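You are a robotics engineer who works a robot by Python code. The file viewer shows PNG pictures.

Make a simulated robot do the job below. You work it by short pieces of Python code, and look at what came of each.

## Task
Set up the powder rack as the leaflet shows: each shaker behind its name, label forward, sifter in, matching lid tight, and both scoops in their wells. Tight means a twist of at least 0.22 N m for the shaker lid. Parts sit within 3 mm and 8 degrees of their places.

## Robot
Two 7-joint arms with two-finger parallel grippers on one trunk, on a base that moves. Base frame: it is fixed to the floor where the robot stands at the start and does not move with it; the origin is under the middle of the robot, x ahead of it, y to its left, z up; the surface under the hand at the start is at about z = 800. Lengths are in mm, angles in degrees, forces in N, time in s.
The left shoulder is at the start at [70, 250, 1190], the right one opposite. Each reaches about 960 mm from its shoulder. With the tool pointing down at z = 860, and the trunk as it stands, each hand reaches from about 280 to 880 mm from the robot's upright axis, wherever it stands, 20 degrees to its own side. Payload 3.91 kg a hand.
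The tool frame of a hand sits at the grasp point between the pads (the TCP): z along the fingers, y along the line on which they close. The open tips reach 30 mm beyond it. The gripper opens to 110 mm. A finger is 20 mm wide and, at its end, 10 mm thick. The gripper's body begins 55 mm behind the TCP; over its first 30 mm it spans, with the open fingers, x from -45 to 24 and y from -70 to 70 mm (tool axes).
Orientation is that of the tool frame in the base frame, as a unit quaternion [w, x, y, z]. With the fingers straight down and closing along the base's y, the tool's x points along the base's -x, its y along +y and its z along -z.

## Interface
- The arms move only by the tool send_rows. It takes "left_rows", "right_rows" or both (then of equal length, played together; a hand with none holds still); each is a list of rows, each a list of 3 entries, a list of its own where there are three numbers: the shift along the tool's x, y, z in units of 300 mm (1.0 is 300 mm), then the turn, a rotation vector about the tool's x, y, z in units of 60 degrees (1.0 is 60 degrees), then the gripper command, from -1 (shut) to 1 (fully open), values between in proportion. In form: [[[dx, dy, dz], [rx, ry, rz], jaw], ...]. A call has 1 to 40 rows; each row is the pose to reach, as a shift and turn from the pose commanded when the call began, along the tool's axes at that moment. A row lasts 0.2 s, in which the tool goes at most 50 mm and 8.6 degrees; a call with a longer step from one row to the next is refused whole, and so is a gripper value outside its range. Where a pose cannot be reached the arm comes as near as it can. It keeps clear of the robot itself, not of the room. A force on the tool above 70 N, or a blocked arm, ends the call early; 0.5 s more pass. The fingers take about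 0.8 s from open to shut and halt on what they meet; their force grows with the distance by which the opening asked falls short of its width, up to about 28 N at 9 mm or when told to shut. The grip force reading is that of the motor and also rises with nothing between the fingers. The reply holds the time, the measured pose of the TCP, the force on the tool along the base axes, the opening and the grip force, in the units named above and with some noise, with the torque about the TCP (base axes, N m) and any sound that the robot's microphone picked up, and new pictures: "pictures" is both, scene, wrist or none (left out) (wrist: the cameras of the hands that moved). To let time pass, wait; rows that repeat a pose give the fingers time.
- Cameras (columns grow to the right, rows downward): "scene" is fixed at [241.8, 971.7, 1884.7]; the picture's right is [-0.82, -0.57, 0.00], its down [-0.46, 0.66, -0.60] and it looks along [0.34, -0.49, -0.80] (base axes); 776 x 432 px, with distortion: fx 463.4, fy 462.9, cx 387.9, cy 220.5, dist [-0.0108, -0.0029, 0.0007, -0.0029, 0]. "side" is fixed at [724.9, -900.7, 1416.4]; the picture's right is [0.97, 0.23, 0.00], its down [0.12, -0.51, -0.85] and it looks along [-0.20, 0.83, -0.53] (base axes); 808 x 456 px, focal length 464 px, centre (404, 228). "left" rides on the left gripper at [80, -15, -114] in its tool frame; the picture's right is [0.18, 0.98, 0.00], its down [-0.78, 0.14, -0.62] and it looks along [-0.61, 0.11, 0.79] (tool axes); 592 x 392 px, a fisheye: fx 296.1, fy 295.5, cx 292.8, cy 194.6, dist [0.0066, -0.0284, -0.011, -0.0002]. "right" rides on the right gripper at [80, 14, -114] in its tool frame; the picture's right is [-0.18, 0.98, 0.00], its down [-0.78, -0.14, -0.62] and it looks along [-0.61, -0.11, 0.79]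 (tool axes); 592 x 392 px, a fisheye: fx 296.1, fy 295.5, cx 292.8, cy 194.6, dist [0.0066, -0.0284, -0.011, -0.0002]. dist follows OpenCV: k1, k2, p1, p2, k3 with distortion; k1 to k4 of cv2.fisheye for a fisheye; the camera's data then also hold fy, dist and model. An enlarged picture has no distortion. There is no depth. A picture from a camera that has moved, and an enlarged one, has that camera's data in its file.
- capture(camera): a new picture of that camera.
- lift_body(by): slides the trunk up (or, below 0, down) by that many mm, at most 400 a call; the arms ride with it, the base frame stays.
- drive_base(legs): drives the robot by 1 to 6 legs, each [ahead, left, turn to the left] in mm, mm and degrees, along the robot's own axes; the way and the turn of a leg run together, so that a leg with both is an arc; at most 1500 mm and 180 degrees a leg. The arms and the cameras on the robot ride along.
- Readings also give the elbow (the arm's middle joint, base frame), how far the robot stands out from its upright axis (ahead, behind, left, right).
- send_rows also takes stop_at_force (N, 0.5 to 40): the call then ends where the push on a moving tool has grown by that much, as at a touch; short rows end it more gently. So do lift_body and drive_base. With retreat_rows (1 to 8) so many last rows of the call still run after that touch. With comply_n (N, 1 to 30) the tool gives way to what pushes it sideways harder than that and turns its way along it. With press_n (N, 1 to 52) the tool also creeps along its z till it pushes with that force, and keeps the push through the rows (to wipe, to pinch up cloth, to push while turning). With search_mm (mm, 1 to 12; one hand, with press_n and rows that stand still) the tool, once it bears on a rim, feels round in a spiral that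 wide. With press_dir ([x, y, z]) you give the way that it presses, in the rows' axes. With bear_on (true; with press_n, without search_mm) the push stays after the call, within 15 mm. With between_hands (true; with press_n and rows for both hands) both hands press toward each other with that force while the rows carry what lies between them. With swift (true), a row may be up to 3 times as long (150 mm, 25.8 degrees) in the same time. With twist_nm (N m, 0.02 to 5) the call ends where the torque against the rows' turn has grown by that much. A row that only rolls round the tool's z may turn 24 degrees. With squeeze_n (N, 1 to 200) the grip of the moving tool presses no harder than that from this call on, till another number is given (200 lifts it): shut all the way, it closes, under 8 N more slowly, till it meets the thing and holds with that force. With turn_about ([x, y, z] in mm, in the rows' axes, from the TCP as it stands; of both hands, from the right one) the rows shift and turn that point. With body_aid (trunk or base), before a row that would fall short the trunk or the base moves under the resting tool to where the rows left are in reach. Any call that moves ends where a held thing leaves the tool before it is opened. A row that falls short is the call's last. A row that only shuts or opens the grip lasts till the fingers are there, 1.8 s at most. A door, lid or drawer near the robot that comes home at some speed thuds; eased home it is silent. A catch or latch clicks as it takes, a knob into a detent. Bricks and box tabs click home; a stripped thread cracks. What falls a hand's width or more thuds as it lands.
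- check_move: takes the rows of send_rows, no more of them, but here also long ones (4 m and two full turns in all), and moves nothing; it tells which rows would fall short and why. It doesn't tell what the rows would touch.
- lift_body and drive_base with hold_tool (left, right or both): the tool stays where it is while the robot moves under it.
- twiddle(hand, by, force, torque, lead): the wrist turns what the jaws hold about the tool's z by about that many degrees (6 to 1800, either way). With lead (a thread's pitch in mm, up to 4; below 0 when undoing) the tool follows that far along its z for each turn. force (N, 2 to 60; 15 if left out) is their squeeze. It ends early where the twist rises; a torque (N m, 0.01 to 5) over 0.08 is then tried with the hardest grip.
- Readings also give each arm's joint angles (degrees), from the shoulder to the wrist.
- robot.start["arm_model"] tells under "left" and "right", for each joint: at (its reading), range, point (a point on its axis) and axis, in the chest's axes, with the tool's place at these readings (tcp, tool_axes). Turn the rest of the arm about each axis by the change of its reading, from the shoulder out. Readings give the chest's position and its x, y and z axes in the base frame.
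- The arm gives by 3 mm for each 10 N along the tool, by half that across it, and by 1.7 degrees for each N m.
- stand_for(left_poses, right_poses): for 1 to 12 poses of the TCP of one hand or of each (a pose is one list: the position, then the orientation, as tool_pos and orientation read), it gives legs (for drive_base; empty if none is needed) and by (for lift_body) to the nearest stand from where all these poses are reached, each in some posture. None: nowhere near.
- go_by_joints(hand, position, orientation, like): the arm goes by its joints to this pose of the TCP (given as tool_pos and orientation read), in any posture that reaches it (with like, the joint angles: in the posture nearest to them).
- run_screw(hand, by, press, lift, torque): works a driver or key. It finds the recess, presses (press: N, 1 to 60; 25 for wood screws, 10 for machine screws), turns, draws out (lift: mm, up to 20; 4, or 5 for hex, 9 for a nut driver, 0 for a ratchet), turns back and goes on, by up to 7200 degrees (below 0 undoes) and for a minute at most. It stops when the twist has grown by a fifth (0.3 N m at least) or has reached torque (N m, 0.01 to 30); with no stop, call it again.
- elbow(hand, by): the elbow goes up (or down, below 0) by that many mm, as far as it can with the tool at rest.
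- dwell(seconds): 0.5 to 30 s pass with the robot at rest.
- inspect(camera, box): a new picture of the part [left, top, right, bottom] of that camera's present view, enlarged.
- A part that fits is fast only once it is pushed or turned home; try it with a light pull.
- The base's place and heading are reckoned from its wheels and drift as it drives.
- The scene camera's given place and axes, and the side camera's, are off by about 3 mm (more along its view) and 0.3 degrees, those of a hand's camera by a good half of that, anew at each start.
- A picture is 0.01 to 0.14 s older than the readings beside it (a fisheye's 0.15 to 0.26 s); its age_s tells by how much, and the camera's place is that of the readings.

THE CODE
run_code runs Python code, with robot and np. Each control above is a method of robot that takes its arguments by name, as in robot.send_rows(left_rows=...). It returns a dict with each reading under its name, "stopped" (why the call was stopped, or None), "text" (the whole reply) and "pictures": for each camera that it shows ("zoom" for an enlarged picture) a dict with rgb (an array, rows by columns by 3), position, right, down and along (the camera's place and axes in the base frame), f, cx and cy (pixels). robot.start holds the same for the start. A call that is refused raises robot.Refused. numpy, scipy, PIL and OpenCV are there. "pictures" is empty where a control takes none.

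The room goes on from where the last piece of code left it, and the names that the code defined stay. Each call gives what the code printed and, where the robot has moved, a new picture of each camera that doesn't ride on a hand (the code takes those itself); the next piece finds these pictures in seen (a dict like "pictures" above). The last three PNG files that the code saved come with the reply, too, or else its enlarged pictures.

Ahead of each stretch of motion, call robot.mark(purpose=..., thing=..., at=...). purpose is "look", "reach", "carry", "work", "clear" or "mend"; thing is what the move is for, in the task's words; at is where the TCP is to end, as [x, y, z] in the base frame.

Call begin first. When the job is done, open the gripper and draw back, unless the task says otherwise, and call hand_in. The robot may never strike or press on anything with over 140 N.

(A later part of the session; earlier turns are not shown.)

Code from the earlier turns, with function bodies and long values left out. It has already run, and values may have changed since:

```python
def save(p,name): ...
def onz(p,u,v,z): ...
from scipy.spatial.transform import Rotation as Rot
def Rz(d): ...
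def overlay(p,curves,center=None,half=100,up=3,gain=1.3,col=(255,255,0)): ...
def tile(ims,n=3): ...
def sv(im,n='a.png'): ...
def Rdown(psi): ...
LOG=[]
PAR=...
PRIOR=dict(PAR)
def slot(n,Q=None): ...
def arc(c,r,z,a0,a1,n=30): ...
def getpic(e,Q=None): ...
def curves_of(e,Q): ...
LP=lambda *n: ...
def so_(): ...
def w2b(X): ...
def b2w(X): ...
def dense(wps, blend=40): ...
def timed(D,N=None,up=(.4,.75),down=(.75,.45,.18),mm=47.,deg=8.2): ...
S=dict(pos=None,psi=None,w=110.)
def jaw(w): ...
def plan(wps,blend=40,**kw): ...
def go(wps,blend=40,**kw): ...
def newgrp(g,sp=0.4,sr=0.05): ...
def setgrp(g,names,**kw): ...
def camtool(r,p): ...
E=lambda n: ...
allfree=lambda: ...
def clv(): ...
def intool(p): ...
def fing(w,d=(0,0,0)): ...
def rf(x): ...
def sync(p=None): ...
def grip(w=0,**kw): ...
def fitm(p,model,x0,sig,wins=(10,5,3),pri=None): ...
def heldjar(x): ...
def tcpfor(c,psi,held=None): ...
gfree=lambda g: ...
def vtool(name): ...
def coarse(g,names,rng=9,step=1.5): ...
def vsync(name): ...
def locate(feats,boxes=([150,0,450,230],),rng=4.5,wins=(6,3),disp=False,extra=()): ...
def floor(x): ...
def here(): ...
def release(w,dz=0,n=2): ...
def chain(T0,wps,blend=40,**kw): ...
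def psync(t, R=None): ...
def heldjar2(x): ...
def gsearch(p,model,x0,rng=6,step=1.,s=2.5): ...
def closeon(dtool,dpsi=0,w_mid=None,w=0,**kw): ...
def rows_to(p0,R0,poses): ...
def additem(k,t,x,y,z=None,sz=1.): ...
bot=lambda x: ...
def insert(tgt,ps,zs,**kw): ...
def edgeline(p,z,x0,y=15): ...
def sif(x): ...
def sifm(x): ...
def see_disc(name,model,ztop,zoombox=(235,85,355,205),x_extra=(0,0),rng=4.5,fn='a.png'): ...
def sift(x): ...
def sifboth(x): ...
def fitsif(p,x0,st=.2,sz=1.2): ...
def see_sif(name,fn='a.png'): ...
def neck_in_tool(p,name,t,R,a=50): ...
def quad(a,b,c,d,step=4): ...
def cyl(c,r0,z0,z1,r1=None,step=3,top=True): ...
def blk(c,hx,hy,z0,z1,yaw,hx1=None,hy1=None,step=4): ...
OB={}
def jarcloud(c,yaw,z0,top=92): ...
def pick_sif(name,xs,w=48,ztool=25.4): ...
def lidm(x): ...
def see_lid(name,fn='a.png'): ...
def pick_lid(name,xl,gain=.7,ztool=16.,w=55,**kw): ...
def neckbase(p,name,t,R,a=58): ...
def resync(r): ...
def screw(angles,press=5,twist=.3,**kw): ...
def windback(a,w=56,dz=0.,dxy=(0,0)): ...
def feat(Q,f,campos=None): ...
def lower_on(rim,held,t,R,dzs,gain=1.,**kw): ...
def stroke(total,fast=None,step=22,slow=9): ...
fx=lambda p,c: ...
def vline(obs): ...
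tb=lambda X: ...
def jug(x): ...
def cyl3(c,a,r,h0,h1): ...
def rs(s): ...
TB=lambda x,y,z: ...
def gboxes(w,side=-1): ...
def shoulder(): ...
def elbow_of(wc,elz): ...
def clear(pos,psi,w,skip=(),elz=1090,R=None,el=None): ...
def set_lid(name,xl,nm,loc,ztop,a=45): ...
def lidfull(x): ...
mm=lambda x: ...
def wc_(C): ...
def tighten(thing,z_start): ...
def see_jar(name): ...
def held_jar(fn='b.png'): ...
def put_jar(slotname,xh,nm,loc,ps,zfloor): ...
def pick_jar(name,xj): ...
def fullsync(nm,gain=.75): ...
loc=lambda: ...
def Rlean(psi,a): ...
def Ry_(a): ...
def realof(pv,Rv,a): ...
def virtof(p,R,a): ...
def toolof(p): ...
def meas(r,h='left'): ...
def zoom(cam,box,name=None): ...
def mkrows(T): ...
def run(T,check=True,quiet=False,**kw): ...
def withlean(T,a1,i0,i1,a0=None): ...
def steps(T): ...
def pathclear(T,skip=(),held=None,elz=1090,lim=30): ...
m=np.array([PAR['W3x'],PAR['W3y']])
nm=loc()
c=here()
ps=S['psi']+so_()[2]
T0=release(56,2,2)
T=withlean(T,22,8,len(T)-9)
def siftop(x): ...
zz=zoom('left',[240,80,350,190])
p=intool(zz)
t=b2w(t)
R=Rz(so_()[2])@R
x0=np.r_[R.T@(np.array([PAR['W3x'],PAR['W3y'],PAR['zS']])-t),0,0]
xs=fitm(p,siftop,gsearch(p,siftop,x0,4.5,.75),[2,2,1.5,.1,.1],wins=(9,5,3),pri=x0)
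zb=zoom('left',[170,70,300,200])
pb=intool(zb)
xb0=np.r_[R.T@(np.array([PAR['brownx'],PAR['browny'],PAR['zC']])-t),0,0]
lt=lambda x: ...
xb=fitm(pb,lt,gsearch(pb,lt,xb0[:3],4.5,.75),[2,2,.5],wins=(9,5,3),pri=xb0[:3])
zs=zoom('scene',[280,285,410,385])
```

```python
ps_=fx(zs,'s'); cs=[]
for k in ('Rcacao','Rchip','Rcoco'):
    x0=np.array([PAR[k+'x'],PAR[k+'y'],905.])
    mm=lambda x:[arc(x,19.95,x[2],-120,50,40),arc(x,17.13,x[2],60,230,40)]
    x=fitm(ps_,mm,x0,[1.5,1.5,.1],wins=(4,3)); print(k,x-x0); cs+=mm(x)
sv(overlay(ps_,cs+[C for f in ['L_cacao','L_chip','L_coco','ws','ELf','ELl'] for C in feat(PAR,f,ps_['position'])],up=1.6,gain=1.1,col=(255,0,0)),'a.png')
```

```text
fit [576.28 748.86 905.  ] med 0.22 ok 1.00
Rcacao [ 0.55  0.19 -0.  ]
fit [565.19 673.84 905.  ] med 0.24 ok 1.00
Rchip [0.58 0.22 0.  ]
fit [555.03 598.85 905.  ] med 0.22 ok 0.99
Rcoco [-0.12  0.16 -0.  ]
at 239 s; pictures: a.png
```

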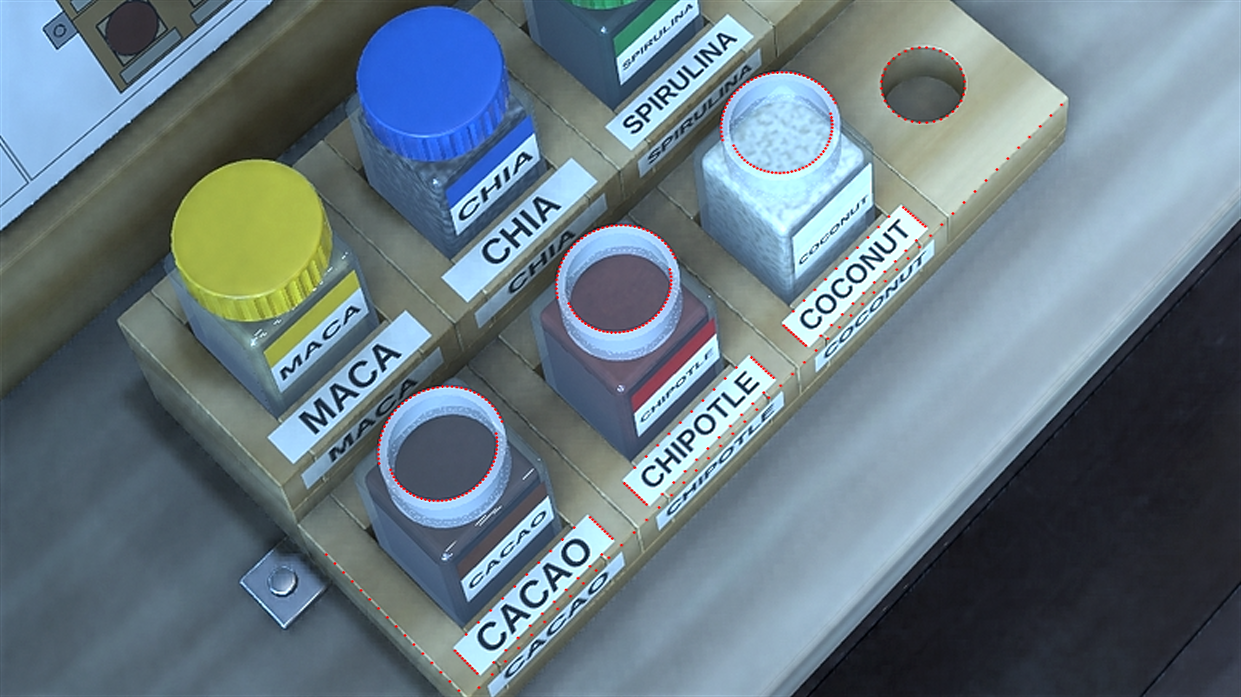

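```python
for k,v in dict(Rcacao=(576.1,748.8),Rchip=(565.0,673.8),Rcoco=(555.05,598.8)).items():
    PAR[k+'x']=PRIOR[k+'x']=v[0]; PAR[k+'y']=PRIOR[k+'y']=v[1]
xs[2]=51.3
ps=S['psi']+so_()[2]; m3=np.array([PAR['W3x'],PAR['W3y'],PAR['zS']])
psync(m3-Rdown(ps)@xs[:3]); c=here(); g=c+Rdown(ps)@[(xs[0]+2.1)*.8,xs[1]*.9,xs[2]-26.4]
mid=c+(g-c)*[.9,.9,.55]; mid2=c+(g-c)*[1,1,.88]
run([[*mid,ps,54],[*mid2,ps,50],[*g,ps,48],[*g,ps,0]],check=False,squeeze_n=14)
p_=intool(zoom('left',[235,85,355,205])); x0=np.array([-2,0,26.,0,0])
xs=fitm(p_,siftop,gsearch(p_,siftop,x0,3,.75),[2,2,1.5,.3,.3],wins=(9,5,3),pri=x0); sv(overlay(p_,siftop(xs),up=1.1,gain=1.6,col=(255,0,0)),'b.png')
```

```text
psync [-3.3   2.51 -0.52]
t 241.0 pos [ 779.33 -197.82  837.1 ] psi -139.5 tilt [0.13 0.28] w 38.7 gf 13.8 F [0.0, 0.8, -0.1] T [0.05, 0.03, 0.01] q [82.3, 32.8, -104.3, 80.1, 68.8, -84.6, -49.6] stop None
{"left joints allow a turn about the tool's z of": [120.0, -230.0]}
world [ 777.23 -205.52  837.1 ] cmd [ 772.61 -201.87  837.58] elbow [ 672.82   94.18 1136.6 ]
fit [-1.02  0.04 26.25 -0.03 -0.03] med 0.26 ok 0.93
at 241 s; pictures: scene, side, b.png
```

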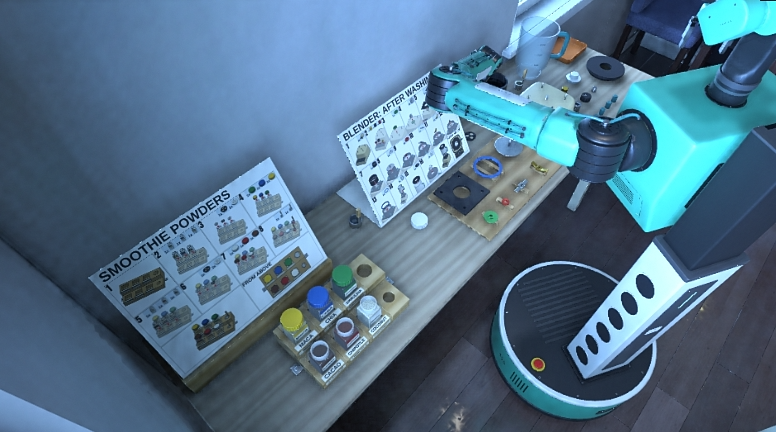

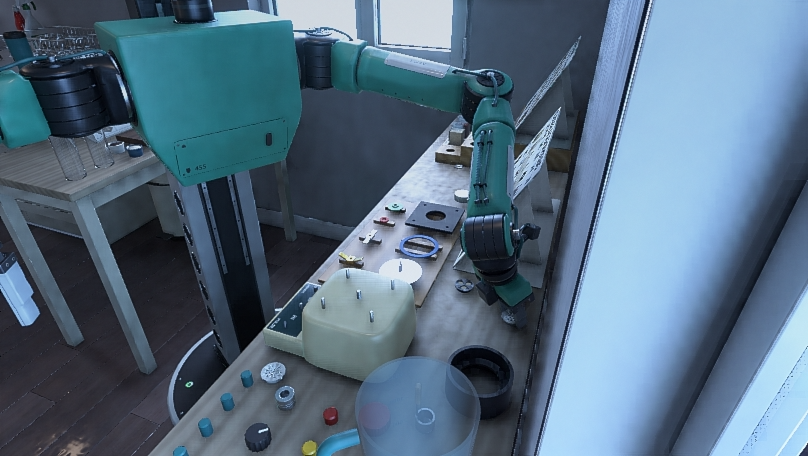

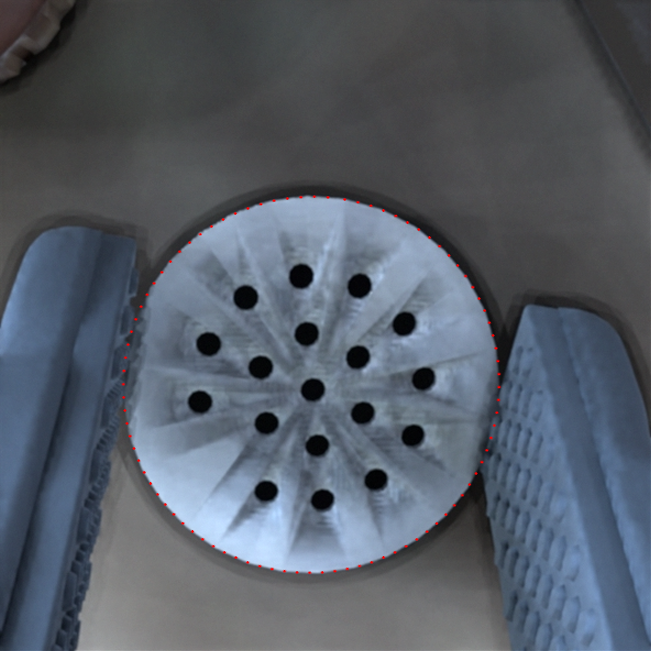

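```python
OB.pop('W3'); c=here(); ps=S['psi']+so_()[2]; pr=-8.
HELD=np.array([xs[0],xs[1],0]); t=tcpfor([PAR['Rcacaox'],PAR['Rcacaoy']],pr)
T=plan([[c[0]-2,c[1]-2,875,ps,0,.6],[c[0]-30,c[1]-20,900,ps,0],[610,-170,965,-135,0],[545,150,990,-85,0],[t[0]-25,t[1]-70,985,-14,0],[*t,975,pr,0,.8],[*t,952,pr,0,.6]],blend=[15,25,70,120,40,12])
steps(T); assert pathclear(T,held=(39,20,38),elz=1060)>8
robot.mark(purpose='carry',thing='white sifter',at=list(w2b(np.array([*t,933.]))))
run(T)
save(zoom('left',[130,0,460,230]),'b.png')
```

```text
rows 30 max step 46.9 mm 7.0 deg
clearance [('Rcacao', (7.0, 'held', [575.0, 749.0, 952.0, -8.0])), ('brown', (21.6, 'tip-', [771.0, -203.0, 859.0, -140.0])), ('blLeaf', (26.3, 'forearm', [771.0, -203.0, 859.0, -140.0])), ('Rchip', (28.6, 'tip-', [575.0, 749.0, 952.0, -8.0]))]
Traceback (most recent call last):
  File "code126", line 4, in <module>
    steps(T); assert pathclear(T,held=(39,20,38),elz=1060)>8
                     ^^^^^^^^^^^^^^^^^^^^^^^^^^^^^^^^^^^^^^^
AssertionError
at 241 s; pictures: none, as the robot has not moved
```

```python
robot.mark(purpose='carry',thing='white sifter',at=list(w2b(np.array([*t,933.]))))
run(T)
save(zoom('left',[130,0,460,230]),'b.png')
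```

```text
t 248.1 pos [575.27 753.56 949.56] psi -7.6 tilt [-0.08  0.05] w 38.6 gf 13.3 F [-0.3, 0.9, 0.4] T [-0.01, -0.01, -0.02] q [82.9, 118.8, -104.1, 52.7, 91.8, -93.6, -37.5] stop None
{"left joints allow a turn about the tool's z of": [130.0, -210.0]}
world [580.22 747.35 949.56] cmd [575.08 748.9  952.  ] elbow [ 357.67  534.63 1206.7 ]
at 248 s; pictures: scene, side, b.png
```

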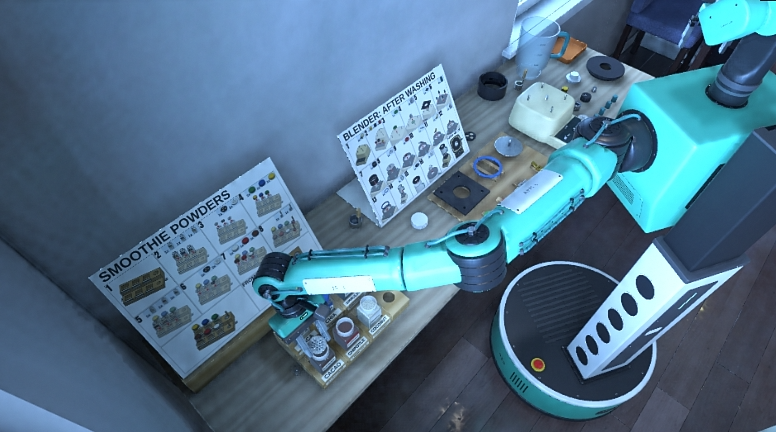

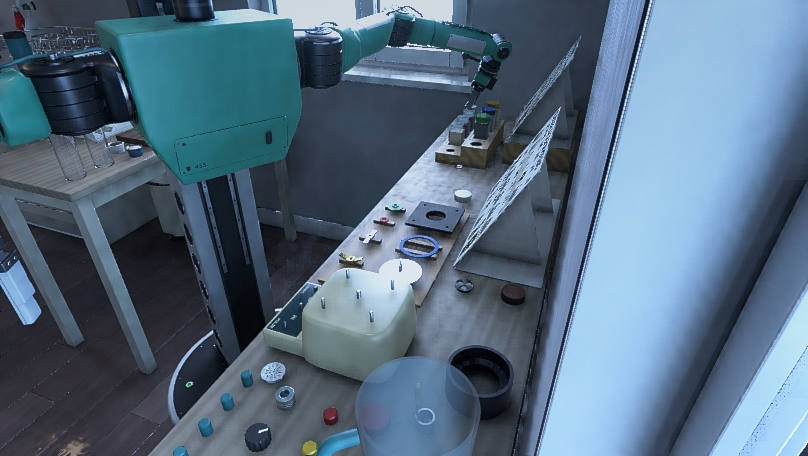

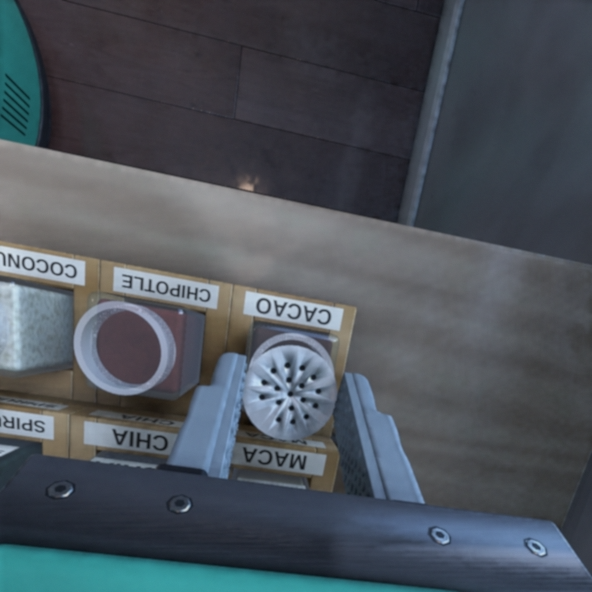

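```python
locS=lambda: locate(['L_cacao','L_chip','ELf','ELl','Rchip'],boxes=([160,40,350,200],),rng=7.5)
nm=locS(); t,R=vtool(nm)
p_=intool(zoom('left',[235,75,355,195])); xs=fitm(p_,siftop,xs,[2,2,.3,.3,.3],wins=(5,3),pri=xs)
rim0=R.T@(np.array([PAR['Rcacaox'],PAR['Rcacaoy'],905])-t)
mm=lambda x:[arc(x,19.95,x[2],-45,45,30),arc(x,17.13,x[2],-25,25,20)]
rim=fitm(p_,mm,rim0,[1,.7,.1],wins=(5,3)); print('map',rim0,'seen',rim)
e=E(nm)
sv(tile([overlay(getpic(e),curves_of(e,PAR),up=1,gain=1.1,col=(255,0,0)),overlay(p_,siftop(xs)+mm(rim),up=1,gain=1.3,col=(255,0,0))],2),'a.png')
```

```text
coarse [0.67 0.   0.  ]
{'ng35_0': 0.29, 'ng35_1': 0.14, 'ng35_2': -0.45, 'ng35_3': -0.01, 'ng35_4': -0.07, 'ng35_5': -0.02}
{'g35_0': (0.28, 0.8)}
['g35_0'] tool [579.98 747.26 948.71] psi -8.07 tilt [-0.04  0.02]
fit [-1.13 -0.01 26.35 -0.   -0.04] med 0.28 ok 0.89
fit [ 3.86  0.82 43.71] med 0.30 ok 1.00
map [ 4.02  0.97 43.71] seen [ 3.86  0.82 43.71]
at 248 s; pictures: a.png
```

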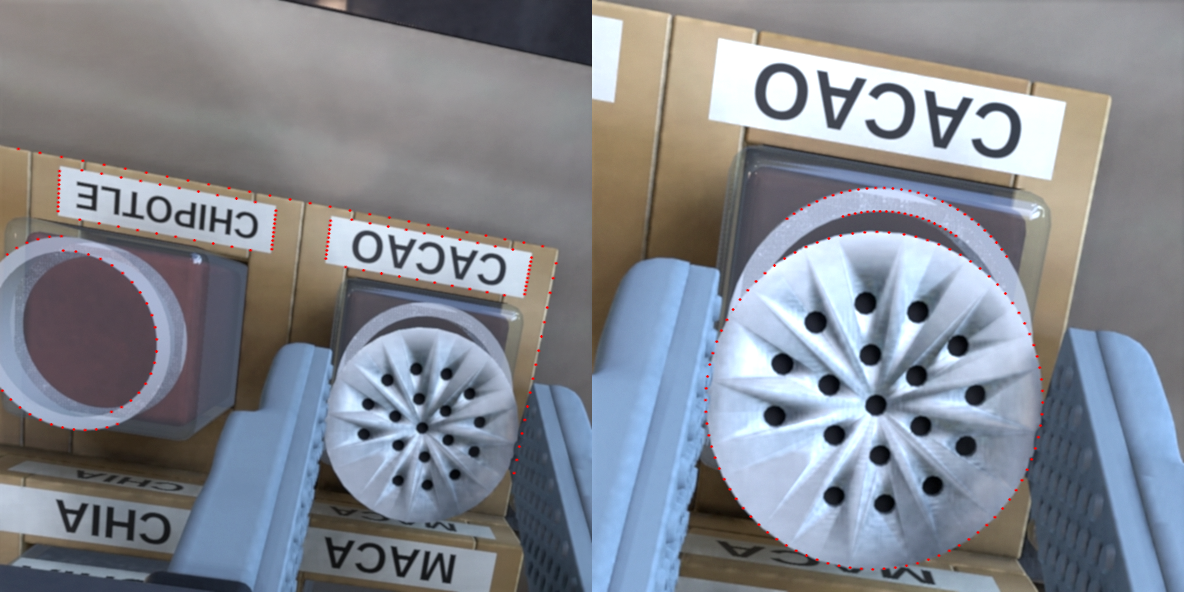

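```python
psync(t,R); xs[2]=26.6
lower_on(rim,xs,t,R,[947.3,945.8],gain=.8)
nm=locS(); t,R=vtool(nm); psync(t,R)
rim=R.T@(np.array([PAR['Rcacaox'],PAR['Rcacaoy'],905])-t)-[.15,.15,0]; print('rim',rim,'xs',xs[:3])
assert np.hypot(*(rim[:2]-xs[:2]))<1.6
lower_on(rim,xs,t,R,[943.5,941,938.5,936,934.3,933.2],gain=.7,stop_at_force=5)
nm=locS(); t,R=vtool(nm)
p_=intool(zoom('left',[235,75,355,195])); xs2=fitm(p_,siftop,xs,[2,2,1,1,1],wins=(5,3),pri=xs); print('sifter top',t+R@xs2[:3])
sv(overlay(p_,siftop(xs2),up=1,gain=1.3,col=(255,0,0)),'a.png')
```

```text
psync [ 4.89 -1.63 -3.29]
rot err [ 0.02  0.04 -0.07]
shift [-4.83  1.53]
t 248.7 pos [570.17 752.16 948.46] psi -7.6 tilt [-0.08  0.05] w 38.6 gf 13.3 F [0.2, -0.4, -0.3] T [0.0, 0.0, 0.04] q [82.8, 119.6, -104.2, 53.8, 91.8, -93.3, -37.2] stop None
{"left joints allow a turn about the tool's z of": [130.0, -210.0]}
world [575.11 745.98 948.46] cmd [576.11 748.49 945.8 ] elbow [ 353.68  536.06 1211.7 ]
coarse [0.69 1.5  0.  ]
{'ng36_0': 1.65, 'ng36_1': 0.44, 'ng36_2': 0.41, 'ng36_3': -0.03, 'ng36_4': -0.09, 'ng36_5': 0.0}
{'g36_0': (0.25, 0.8)}
['g36_0'] tool [576.95 746.68 948.47] psi -8.12 tilt [-0.04  0.06]
psync [ 0.84 -1.81  2.67]
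rot err [ 0.06  0.04 -0.12]
rim [ 0.96  1.79 43.48] xs [-1.13 -0.01 26.6 ]
Traceback (most recent call last):
  File "code129", line 5, in <module>
    assert np.hypot(*(rim[:2]-xs[:2]))<1.6
           ^^^^^^^^^^^^^^^^^^^^^^^^^^^^^^^
AssertionError
at 249 s; pictures: scene, side, 409_zoom.png
```

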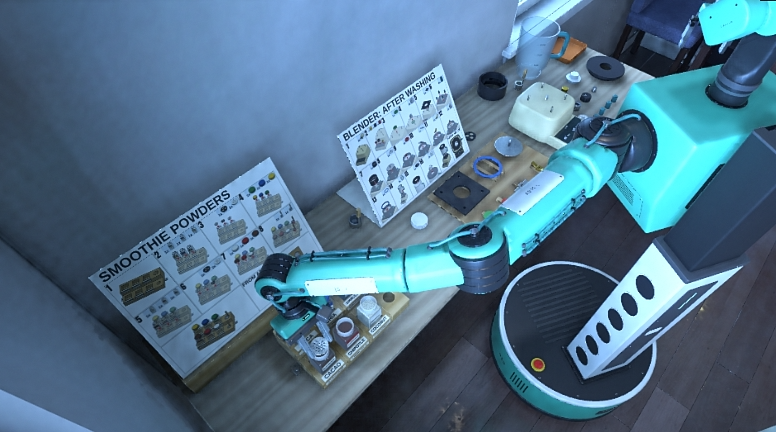

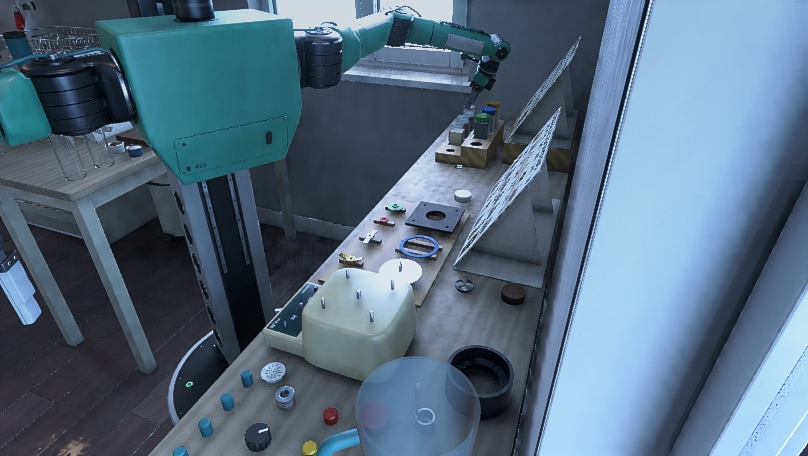

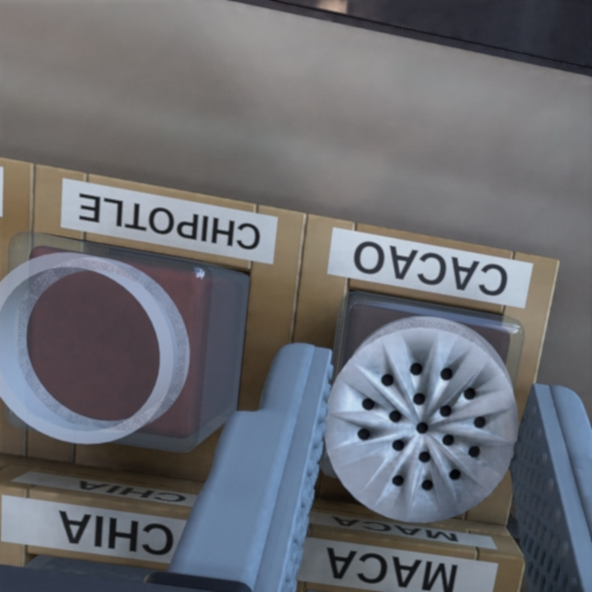

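```python
lower_on(rim,xs,t,R,[946.3,944.5],gain=.75)
nm=locS(); t,R=vtool(nm); psync(t,R)
rim=R.T@(np.array([PAR['Rcacaox'],PAR['Rcacaoy'],905])-t)-[.15,.15,0]; print('rim',rim,'xs',xs[:3])
assert np.hypot(*(rim[:2]-xs[:2]))<1.6
lower_on(rim,xs,t,R,[941.5,938.5,936,934.3,933.2],gain=.7,stop_at_force=5)
nm=locS(); t,R=vtool(nm)
p_=intool(zoom('left',[235,75,355,195])); xs2=fitm(p_,siftop,xs,[2,2,1,1,1],wins=(5,3),pri=xs); print('sifter top',t+R@xs2[:3])
sv(overlay(p_,siftop(xs2),up=1,gain=1.3,col=(255,0,0)),'a.png')
```

```text
shift [-1.82  2.09]
t 249.4 pos [567.77 754.46 942.56] psi -7.6 tilt [-0.08  0.05] w 38.6 gf 13.0 F [-0.5, 0.1, 0.0] T [-0.01, 0.04, 0.01] q [83.5, 119.6, -105.2, 53.4, 91.8, -92.7, -37.5] stop None
{"left joints allow a turn about the tool's z of": [130.0, -210.0]}
world [572.73 748.3  942.56] cmd [575.59 748.25 944.5 ] elbow [ 352.7   537.97 1209.1 ]
coarse [0.7 1.5 0. ]
{'ng37_0': 1.19, 'ng37_1': 0.1, 'ng37_2': 0.54, 'ng37_3': -0.02, 'ng37_4': -0.06, 'ng37_5': -0.04}
{'g37_0': (0.25, 0.78)}
['g37_0'] tool [573.24 748.4  943.63] psi -8.06 tilt [0.03 0.02]
psync [-2.34  0.16 -0.87]
rot err [ 0.02 -0.03 -0.06]
rim [-2.91  0.62 38.63] xs [-1.13 -0.01 26.6 ]
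Traceback (most recent call last):
  File "code130", line 4, in <module>
    assert np.hypot(*(rim[:2]-xs[:2]))<1.6
           ^^^^^^^^^^^^^^^^^^^^^^^^^^^^^^^
AssertionError
at 249 s; pictures: scene, side, 413_zoom.png
```

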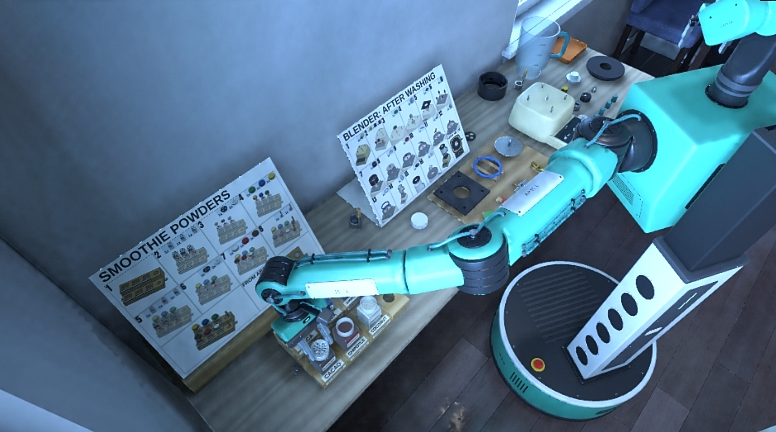

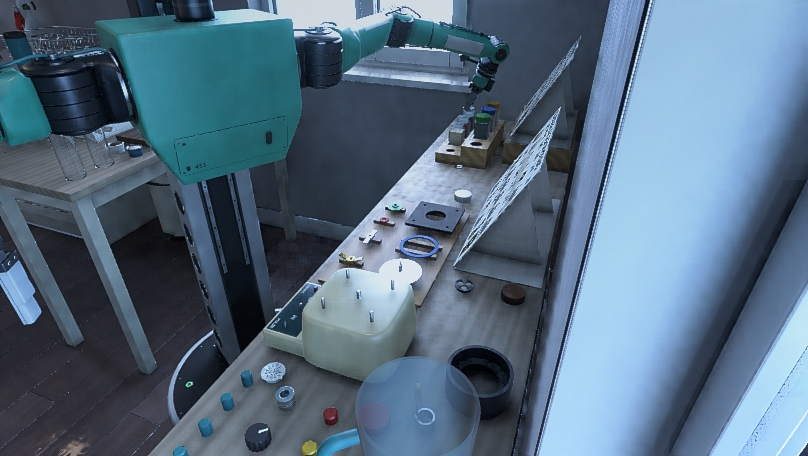

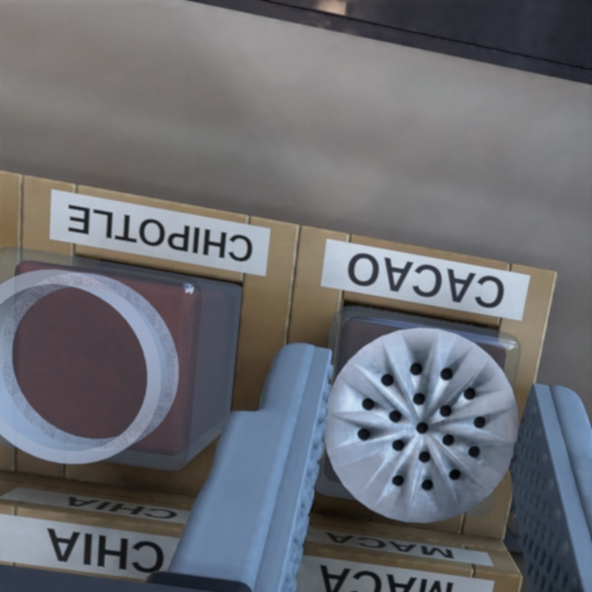

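```python
lower_on(rim,xs,t,R,[943.2,941.5,939,936.5,934.5,933.4],gain=.85,stop_at_force=4)
nm=locS(); t,R=vtool(nm)
p_=intool(zoom('left',[235,75,355,195])); xs2=fitm(p_,siftop,xs,[2,2,1,1,1],wins=(5,3),pri=xs); print('sifter top',t+R@xs2[:3])
sv(overlay(p_,siftop(xs2),up=1,gain=1.3,col=(255,0,0)),'a.png')
save(zoom('scene',[285,315,360,385]),'b.png')
```

```text
shift [1.85 0.38]
STOPPED stopped in row 6 (left hand): the force on the tool changed by as much as was asked; the commanded pose now lies on the row's line, as far along as the tool got
t 251.0 pos [568.17 755.76 936.66] psi -7.6 tilt [-0.08 -0.07] w 38.7 gf 12.8 F [0.0, -0.2, 0.3] T [0.0, -0.03, 0.01] q [84.2, 119.0, -106.5, 52.6, 92.0, -92.2, -37.6] stop stopped in row 6 (left hand): the force on the tool changed by as much as was asked; the commanded pose now lies on the row's line, as far along as the tool got
{"left joints allow a turn about the tool's z of": [130.0, -210.0], 'stopped in row 6 (left hand)': "the force on the tool changed by as much as was asked; the commanded pose now lies on the row's line, as far along as the tool got"}
world [573.14 749.6  936.66] cmd [574.82 748.73 936.66] elbow [ 355.37  534.45 1203.  ]
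coarse [0.61 0.   0.  ]
{'ng38_0': -0.63, 'ng38_1': 0.22, 'ng38_2': 1.41, 'ng38_3': -0.02, 'ng38_4': -0.03, 'ng38_5': -0.02}
{'g38_0': (0.23, 0.76)}
['g38_0'] tool [574.4  748.94 935.54] psi -8.12 tilt [-0.08 -0.03]
fit [-1.12 -0.01 26.5   0.02 -0.4 ] med 0.26 ok 0.94
sifter top [575.48 748.76 909.04]
at 251 s; pictures: scene, side, a.png, b.png
```

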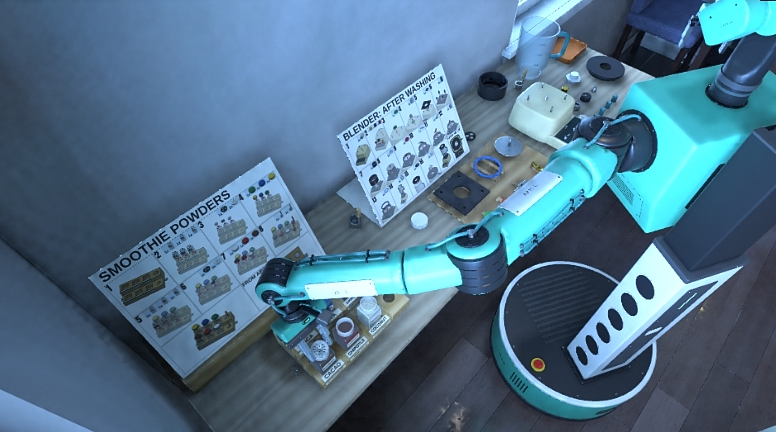

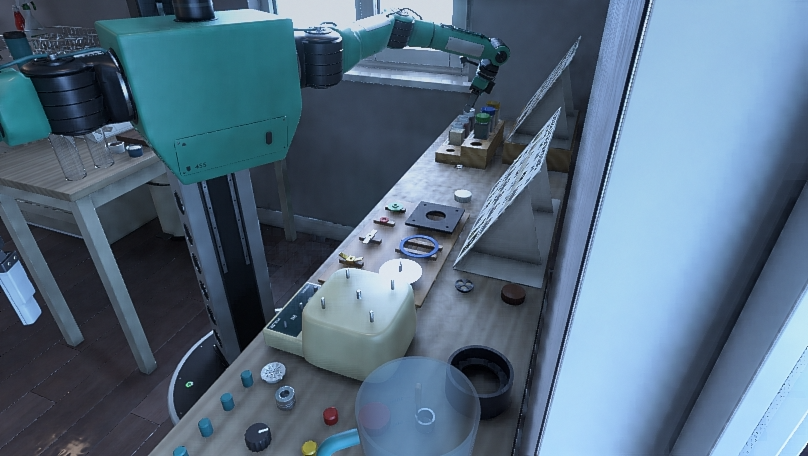

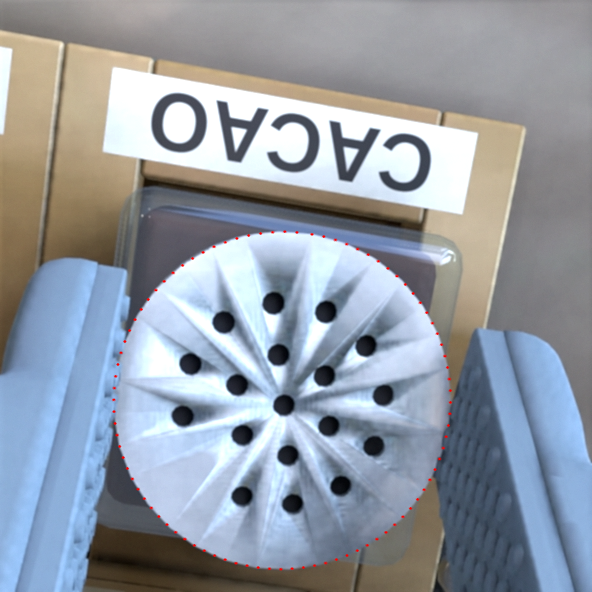

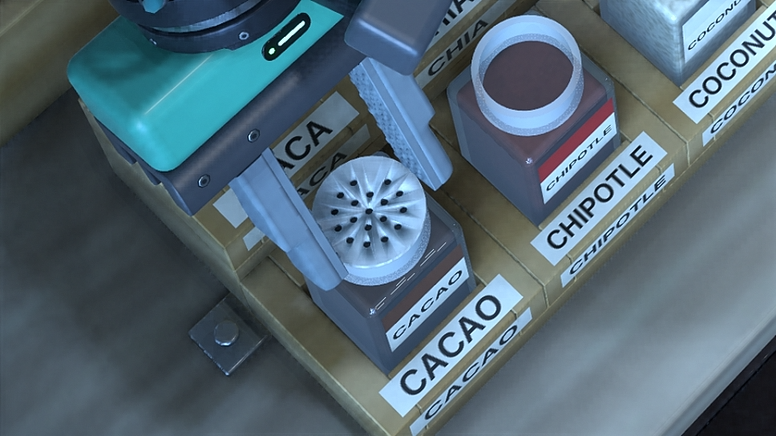

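```python
zd=fx(zoom('side',[200,320,400,456]),'d'); 
sv(overlay(zd,[OB['W4'][::5],OB['red'][::9],OB['blender'][::5],OB['scoopS'][::5]],up=1.4,gain=1.2,col=(255,0,0)),'a.png')
zs=fx(zoom('scene',[500,40,640,150]),'s')
sv(overlay(zs,[OB['W4'][::5],OB['red'][::9],OB['scoopS'][::5]],up=1.4,gain=1.2,col=(255,0,0)),'b.png')
```

```text
at 251 s; pictures: a.png, b.png
```

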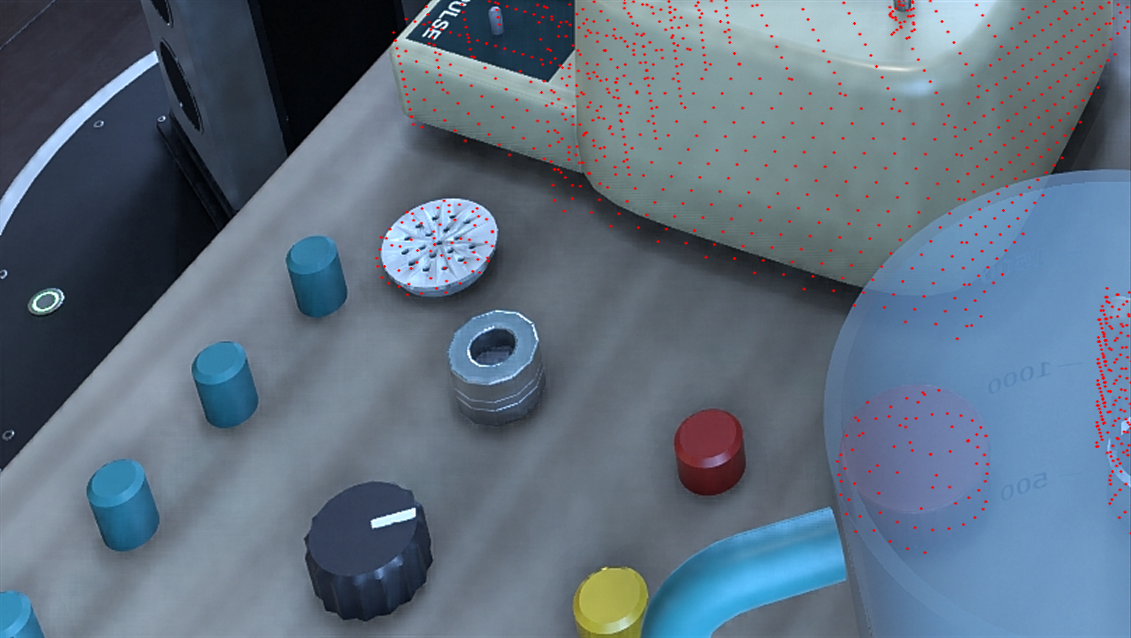

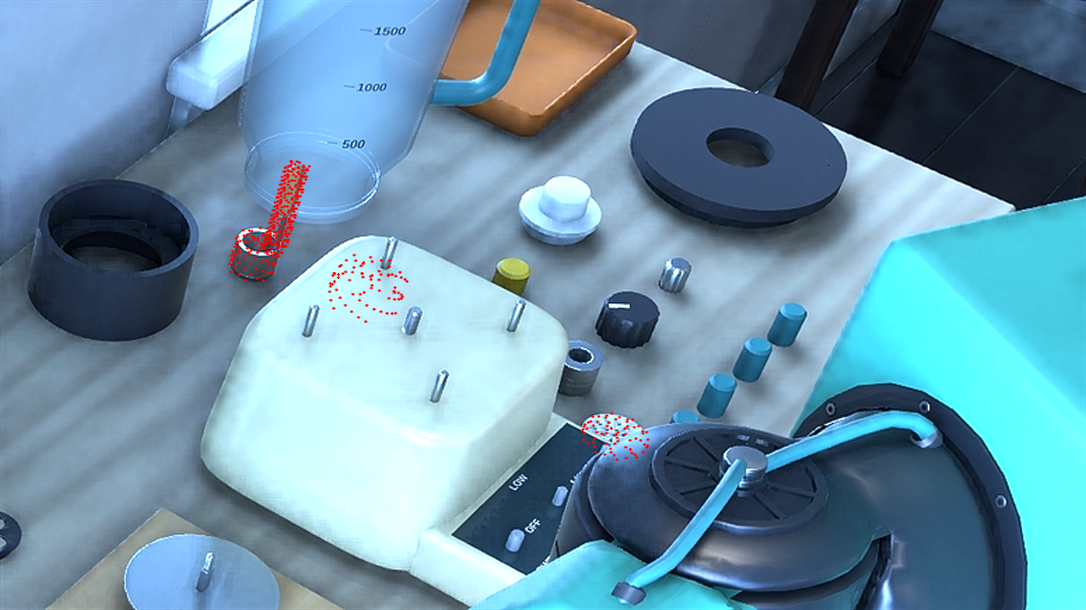

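```python
def post(top,bot_front,r):
    # top centre pixel, lowest bottom pixel -> centre and height
    b=onz(zd,bot_front[0]/1.4,bot_front[1]/1.4,800.8); d=b[:2]-zd['position'][:2]; d/=np.linalg.norm(d)
    zs_=np.arange(805,850,.5); e=[abs((onz(zd,top[0]/1.4,top[1]/1.4,z)[:2]-b[:2])@d-r) for z in zs_]; z=zs_[np.argmin(e)]
    return onz(zd,top[0]/1.4,top[1]/1.4,z)
for k,(tp,bt,r) in dict(coupl=((493,347),(505,426),16),foot1=((313,254),(324,317),9.5),foot2=((218,360),(231,428),9.5),knob=((367,525),(380,619),20),redb=((708,435),(713,495),11),yelb=((610,595),(614,658),11)).items():
    P=post(tp,bt,r); print(k,P); OB[k]=cyl(P,r+.5,800.8,P[2]+1)
print(onz(zd,439/1.4,242/1.4,811.2))
sv(overlay(zd,[OB[k][::3] for k in('coupl','foot1','foot2','knob','redb','yelb')],up=1.2,gain=1.2,col=(255,0,0)),'a.png')
m=np.array([PAR['W4x'],PAR['W4y'],836.6])
for psi in range(-200,60,10): print(psi,clear(m,psi,52,('W4',),1080)[:3])
print(np.round(elbow_of(m+[0,0,190],1080)))
```

```text
coupl [ 434.53 -475.18  821.  ]
foot1 [ 357.44 -454.34  822.  ]
foot2 [ 350.19 -501.96  823.  ]
knob [ 424.89 -542.97  818.5 ]
redb [ 514.07 -487.25  816.  ]
yelb [ 505.21 -545.5   815.  ]
[ 391.37 -431.22  811.2 ]
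-200 [('blender', (0.0, 'body')), ('foot1', (4.0, 'tip+')), ('coupl', (29.1, 'tip+'))]
-190 [('blender', (1.0, 'body')), ('foot1', (9.4, 'tip+')), ('coupl', (23.6, 'tip+'))]
-180 [('blender', (8.2, 'body')), ('foot1', (14.2, 'tip+')), ('coupl', (17.7, 'tip+'))]
-170 [('blender', (8.7, 'fing-')), ('coupl', (12.5, 'tip+')), ('foot1', (19.0, 'tip+'))]
-160 [('coupl', (9.0, 'tip+')), ('blender', (9.8, 'fing-')), ('foot1', (23.9, 'tip+'))]
-150 [('coupl', (7.9, 'tip+')), ('blender', (12.3, 'fing-')), ('foot1', (28.6, 'tip+'))]
-140 [('coupl', (9.0, 'tip+')), ('blender', (15.6, 'cam')), ('foot1', (28.1, 'tip-'))]
-130 [('coupl', (8.9, 'tip+')), ('blender', (16.6, 'cam')), ('foot1', (23.3, 'tip-'))]
-120 [('coupl', (7.8, 'tip+')), ('foot1', (18.4, 'tip-')), ('blender', (22.8, 'body'))]
-110 [('coupl', (9.3, 'tip+')), ('foot1', (13.7, 'tip-')), ('blender', (20.3, 'body'))]
-100 [('foot1', (8.8, 'tip-')), ('coupl', (13.0, 'tip+')), ('blender', (16.5, 'body'))]
-90 [('foot1', (3.3, 'tip-')), ('blender', (7.6, 'body')), ('coupl', (18.4, 'tip+'))]
-80 [('blender', (0.0, 'body')), ('foot1', (0.0, 'tip-')), ('coupl', (24.4, 'tip+'))]
-70 [('blender', (0.0, 'body')), ('foot1', (0.0, 'tip-')), ('coupl', (29.7, 'tip+'))]
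-60 [('blender', (0.0, 'body')), ('foot1', (0.0, 'tip-')), ('foot2', (32.8, 'fing-'))]
-50 [('blender', (0.0, 'body')), ('foot1', (0.0, 'tip-')), ('foot2', (29.9, 'fing-'))]
-40 [('blender', (0.0, 'body')), ('foot1', (0.0, 'tip-')), ('foot2', (29.7, 'fing-'))]
-30 [('blender', (0.0, 'body')), ('foot1', (0.0, 'tip-')), ('foot2', (30.7, 'fing-'))]
-20 [('blender', (0.0, 'body')), ('foot1', (4.0, 'tip-')), ('coupl', (29.1, 'tip-'))]
-10 [('blender', (1.0, 'body')), ('foot1', (9.4, 'tip-')), ('coupl', (23.6, 'tip-'))]
0 [('blender', (8.2, 'body')), ('foot1', (14.2, 'tip-')), ('coupl', (17.7, 'tip-'))]
10 [('blender', (7.1, 'box')), ('coupl', (12.5, 'tip-')), ('foot1', (19.0, 'tip-'))]
20 [('blender', (1.4, 'box')), ('coupl', (9.0, 'tip-')), ('foot1', (23.9, 'tip-'))]
30 [('blender', (1.2, 'box')), ('coupl', (7.9, 'tip-')), ('foot1', (28.6, 'tip-'))]
40 [('blender', (2.9, 'box')), ('coupl', (9.0, 'tip-')), ('foot1', (28.1, 'tip+'))]
50 [('blender', (3.3, 'box')), ('coupl', (8.9, 'tip-')), ('foot1', (23.3, 'tip+'))]
[ 564. -108. 1080.]
at 251 s; pictures: a.png
```

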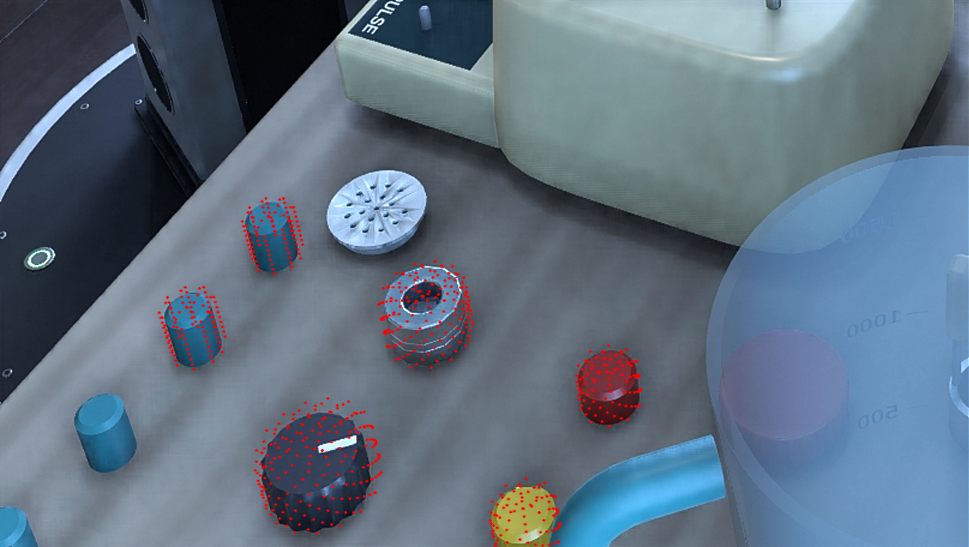

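```python
fullsync(nm); c=here(); ps=S['psi']+so_()[2]; print(c,ps); assert abs(c[2]-935.5)<1
m=np.array([PAR['W4x'],PAR['W4y']])
T0=release(50,1,2)
T=chain(T0,[[c[0],c[1],975,ps,50,.8],[c[0]-25,c[1]-60,1000,ps-5,52],[500,150,1000,-60,54],[385,-400,965,-112,54],[*m,915,-112,54,.8],[*m,862,-112,54,.7]],blend=[20,40,150,40,20])
T=withlean(T,0,6,len(T)-12); steps(T)
assert pathclear(T[2:],skip=('Rcacao',),elz=1060)>8
robot.mark(purpose='reach',thing='white sifter',at=list(w2b(np.array([*m,836.6]))))
run(T)
save(zoom('scene',[285,315,360,385]),'b.png')
xs=see_sif('W4')
```

```text
fullsync [-0.42  0.21 -1.12] [-0.03  0.08 -0.12]
[574.4  748.94 935.54] -8.088504692829243
rows 35 max step 46.5 mm 4.5 deg
clearance [('coupl', (12.8, 'tip+', [391.0, -431.0, 862.0, -112.0])), ('foot1', (17.3, 'tip-', [391.0, -431.0, 862.0, -112.0])), ('W4', (21.7, 'tip-', [391.0, -431.0, 862.0, -112.0])), ('blender', (25.0, 'tip+', [389.0, -399.0, 952.0, -111.0])), ('Rchip', (28.4, 'tip-', [572.0, 744.0, 964.0, -8.0]))]
Traceback (most recent call last):
  File "code134", line 8, in <module>
    run(T)
    ~~~^^^
  File "code119", line 23, in run
    if 'would fall short' in c['text']: raise RuntimeError(c['text'])
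                                        ^^^^^^^^^^^^^^^^^^^^^^^^^^^^^
RuntimeError: left hand would fall short: row 15, 16, 17, 18, 19, 20, 21, 22, 23, 24, 25, 26, 27, 28, 29, 30, 31, 32, 33, 34, 35 (row 15: joint 4 at its end (1 is at the shoulder); short by 22.0 mm and 2.0 degrees; another posture of the arm reaches the last pose; with body_aid the robot looks for a place from which the rows are in reach)
at 251 s; pictures: scene, side
```

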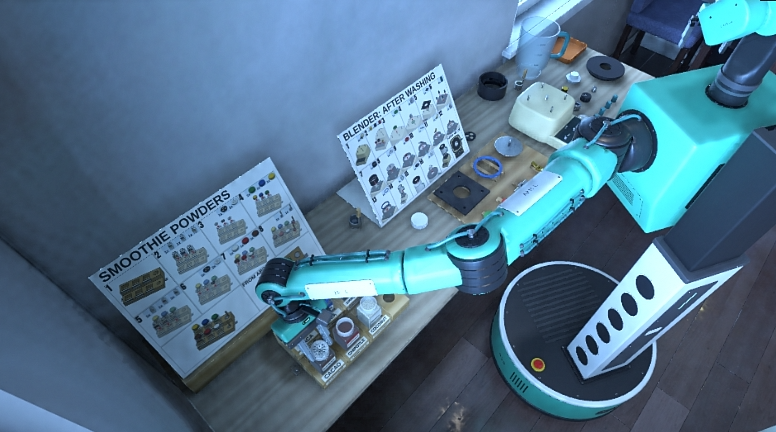

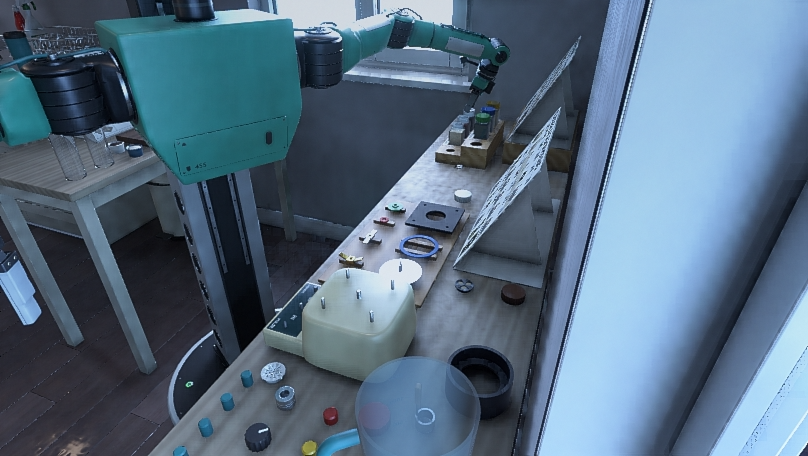

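```python
T=chain(T0,[[c[0],c[1],975,ps,50,.8],[c[0]-8,c[1]-60,1000,ps-5,52],[580,60,995,-65,54],[385,-400,968,-112,54],[*m,915,-112,54,.8],[*m,862,-112,54,.7]],blend=[20,40,200,40,20])
T=withlean(T,0,6,len(T)-12); steps(T)
assert pathclear(T[2:],skip=('Rcacao',),elz=1060)>8
robot.mark(purpose='reach',thing='white sifter',at=list(w2b(np.array([*m,836.6]))))
run(T)
save(zoom('scene',[285,315,360,385]),'b.png')
xs=see_sif('W4')
```

```text
rows 35 max step 47.1 mm 4.5 deg
clearance [('coupl', (12.8, 'tip+', [391.0, -431.0, 862.0, -112.0])), ('foot1', (17.3, 'tip-', [391.0, -431.0, 862.0, -112.0])), ('W4', (21.7, 'tip-', [391.0, -431.0, 862.0, -112.0])), ('blender', (22.1, 'tip+', [436.0, -279.0, 975.0, -100.0])), ('Rchip', (28.7, 'tip-', [574.0, 744.0, 965.0, -9.0]))]
t 259.1 pos [ 399.6 -428.2  862.4] psi -111.3 tilt [0.41 0.  ] w 54.2 gf 0.1 F [-1.0, -0.5, -1.0] T [0.0, 0.01, 0.0] q [75.3, 0.4, -92.9, 84.0, 75.1, -85.6, 10.6] stop None
{"left joints allow a turn about the tool's z of": [180.0, -180.0]}
world [ 395.81 -433.08  862.4 ] cmd [ 391.41 -431.07  862.  ] elbow [ 572.13 -107.38 1088.8 ]
expect [ 1.59 -2.59 51.38]
fit [ 0.83 -0.61 51.89  0.03 -0.01] med 0.24 ok 1.00
fit [ 0.75 -0.6  52.01  0.04  0.01] med 0.25 ok 0.97
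at 259 s; pictures: scene, side, b.png, a.png
```

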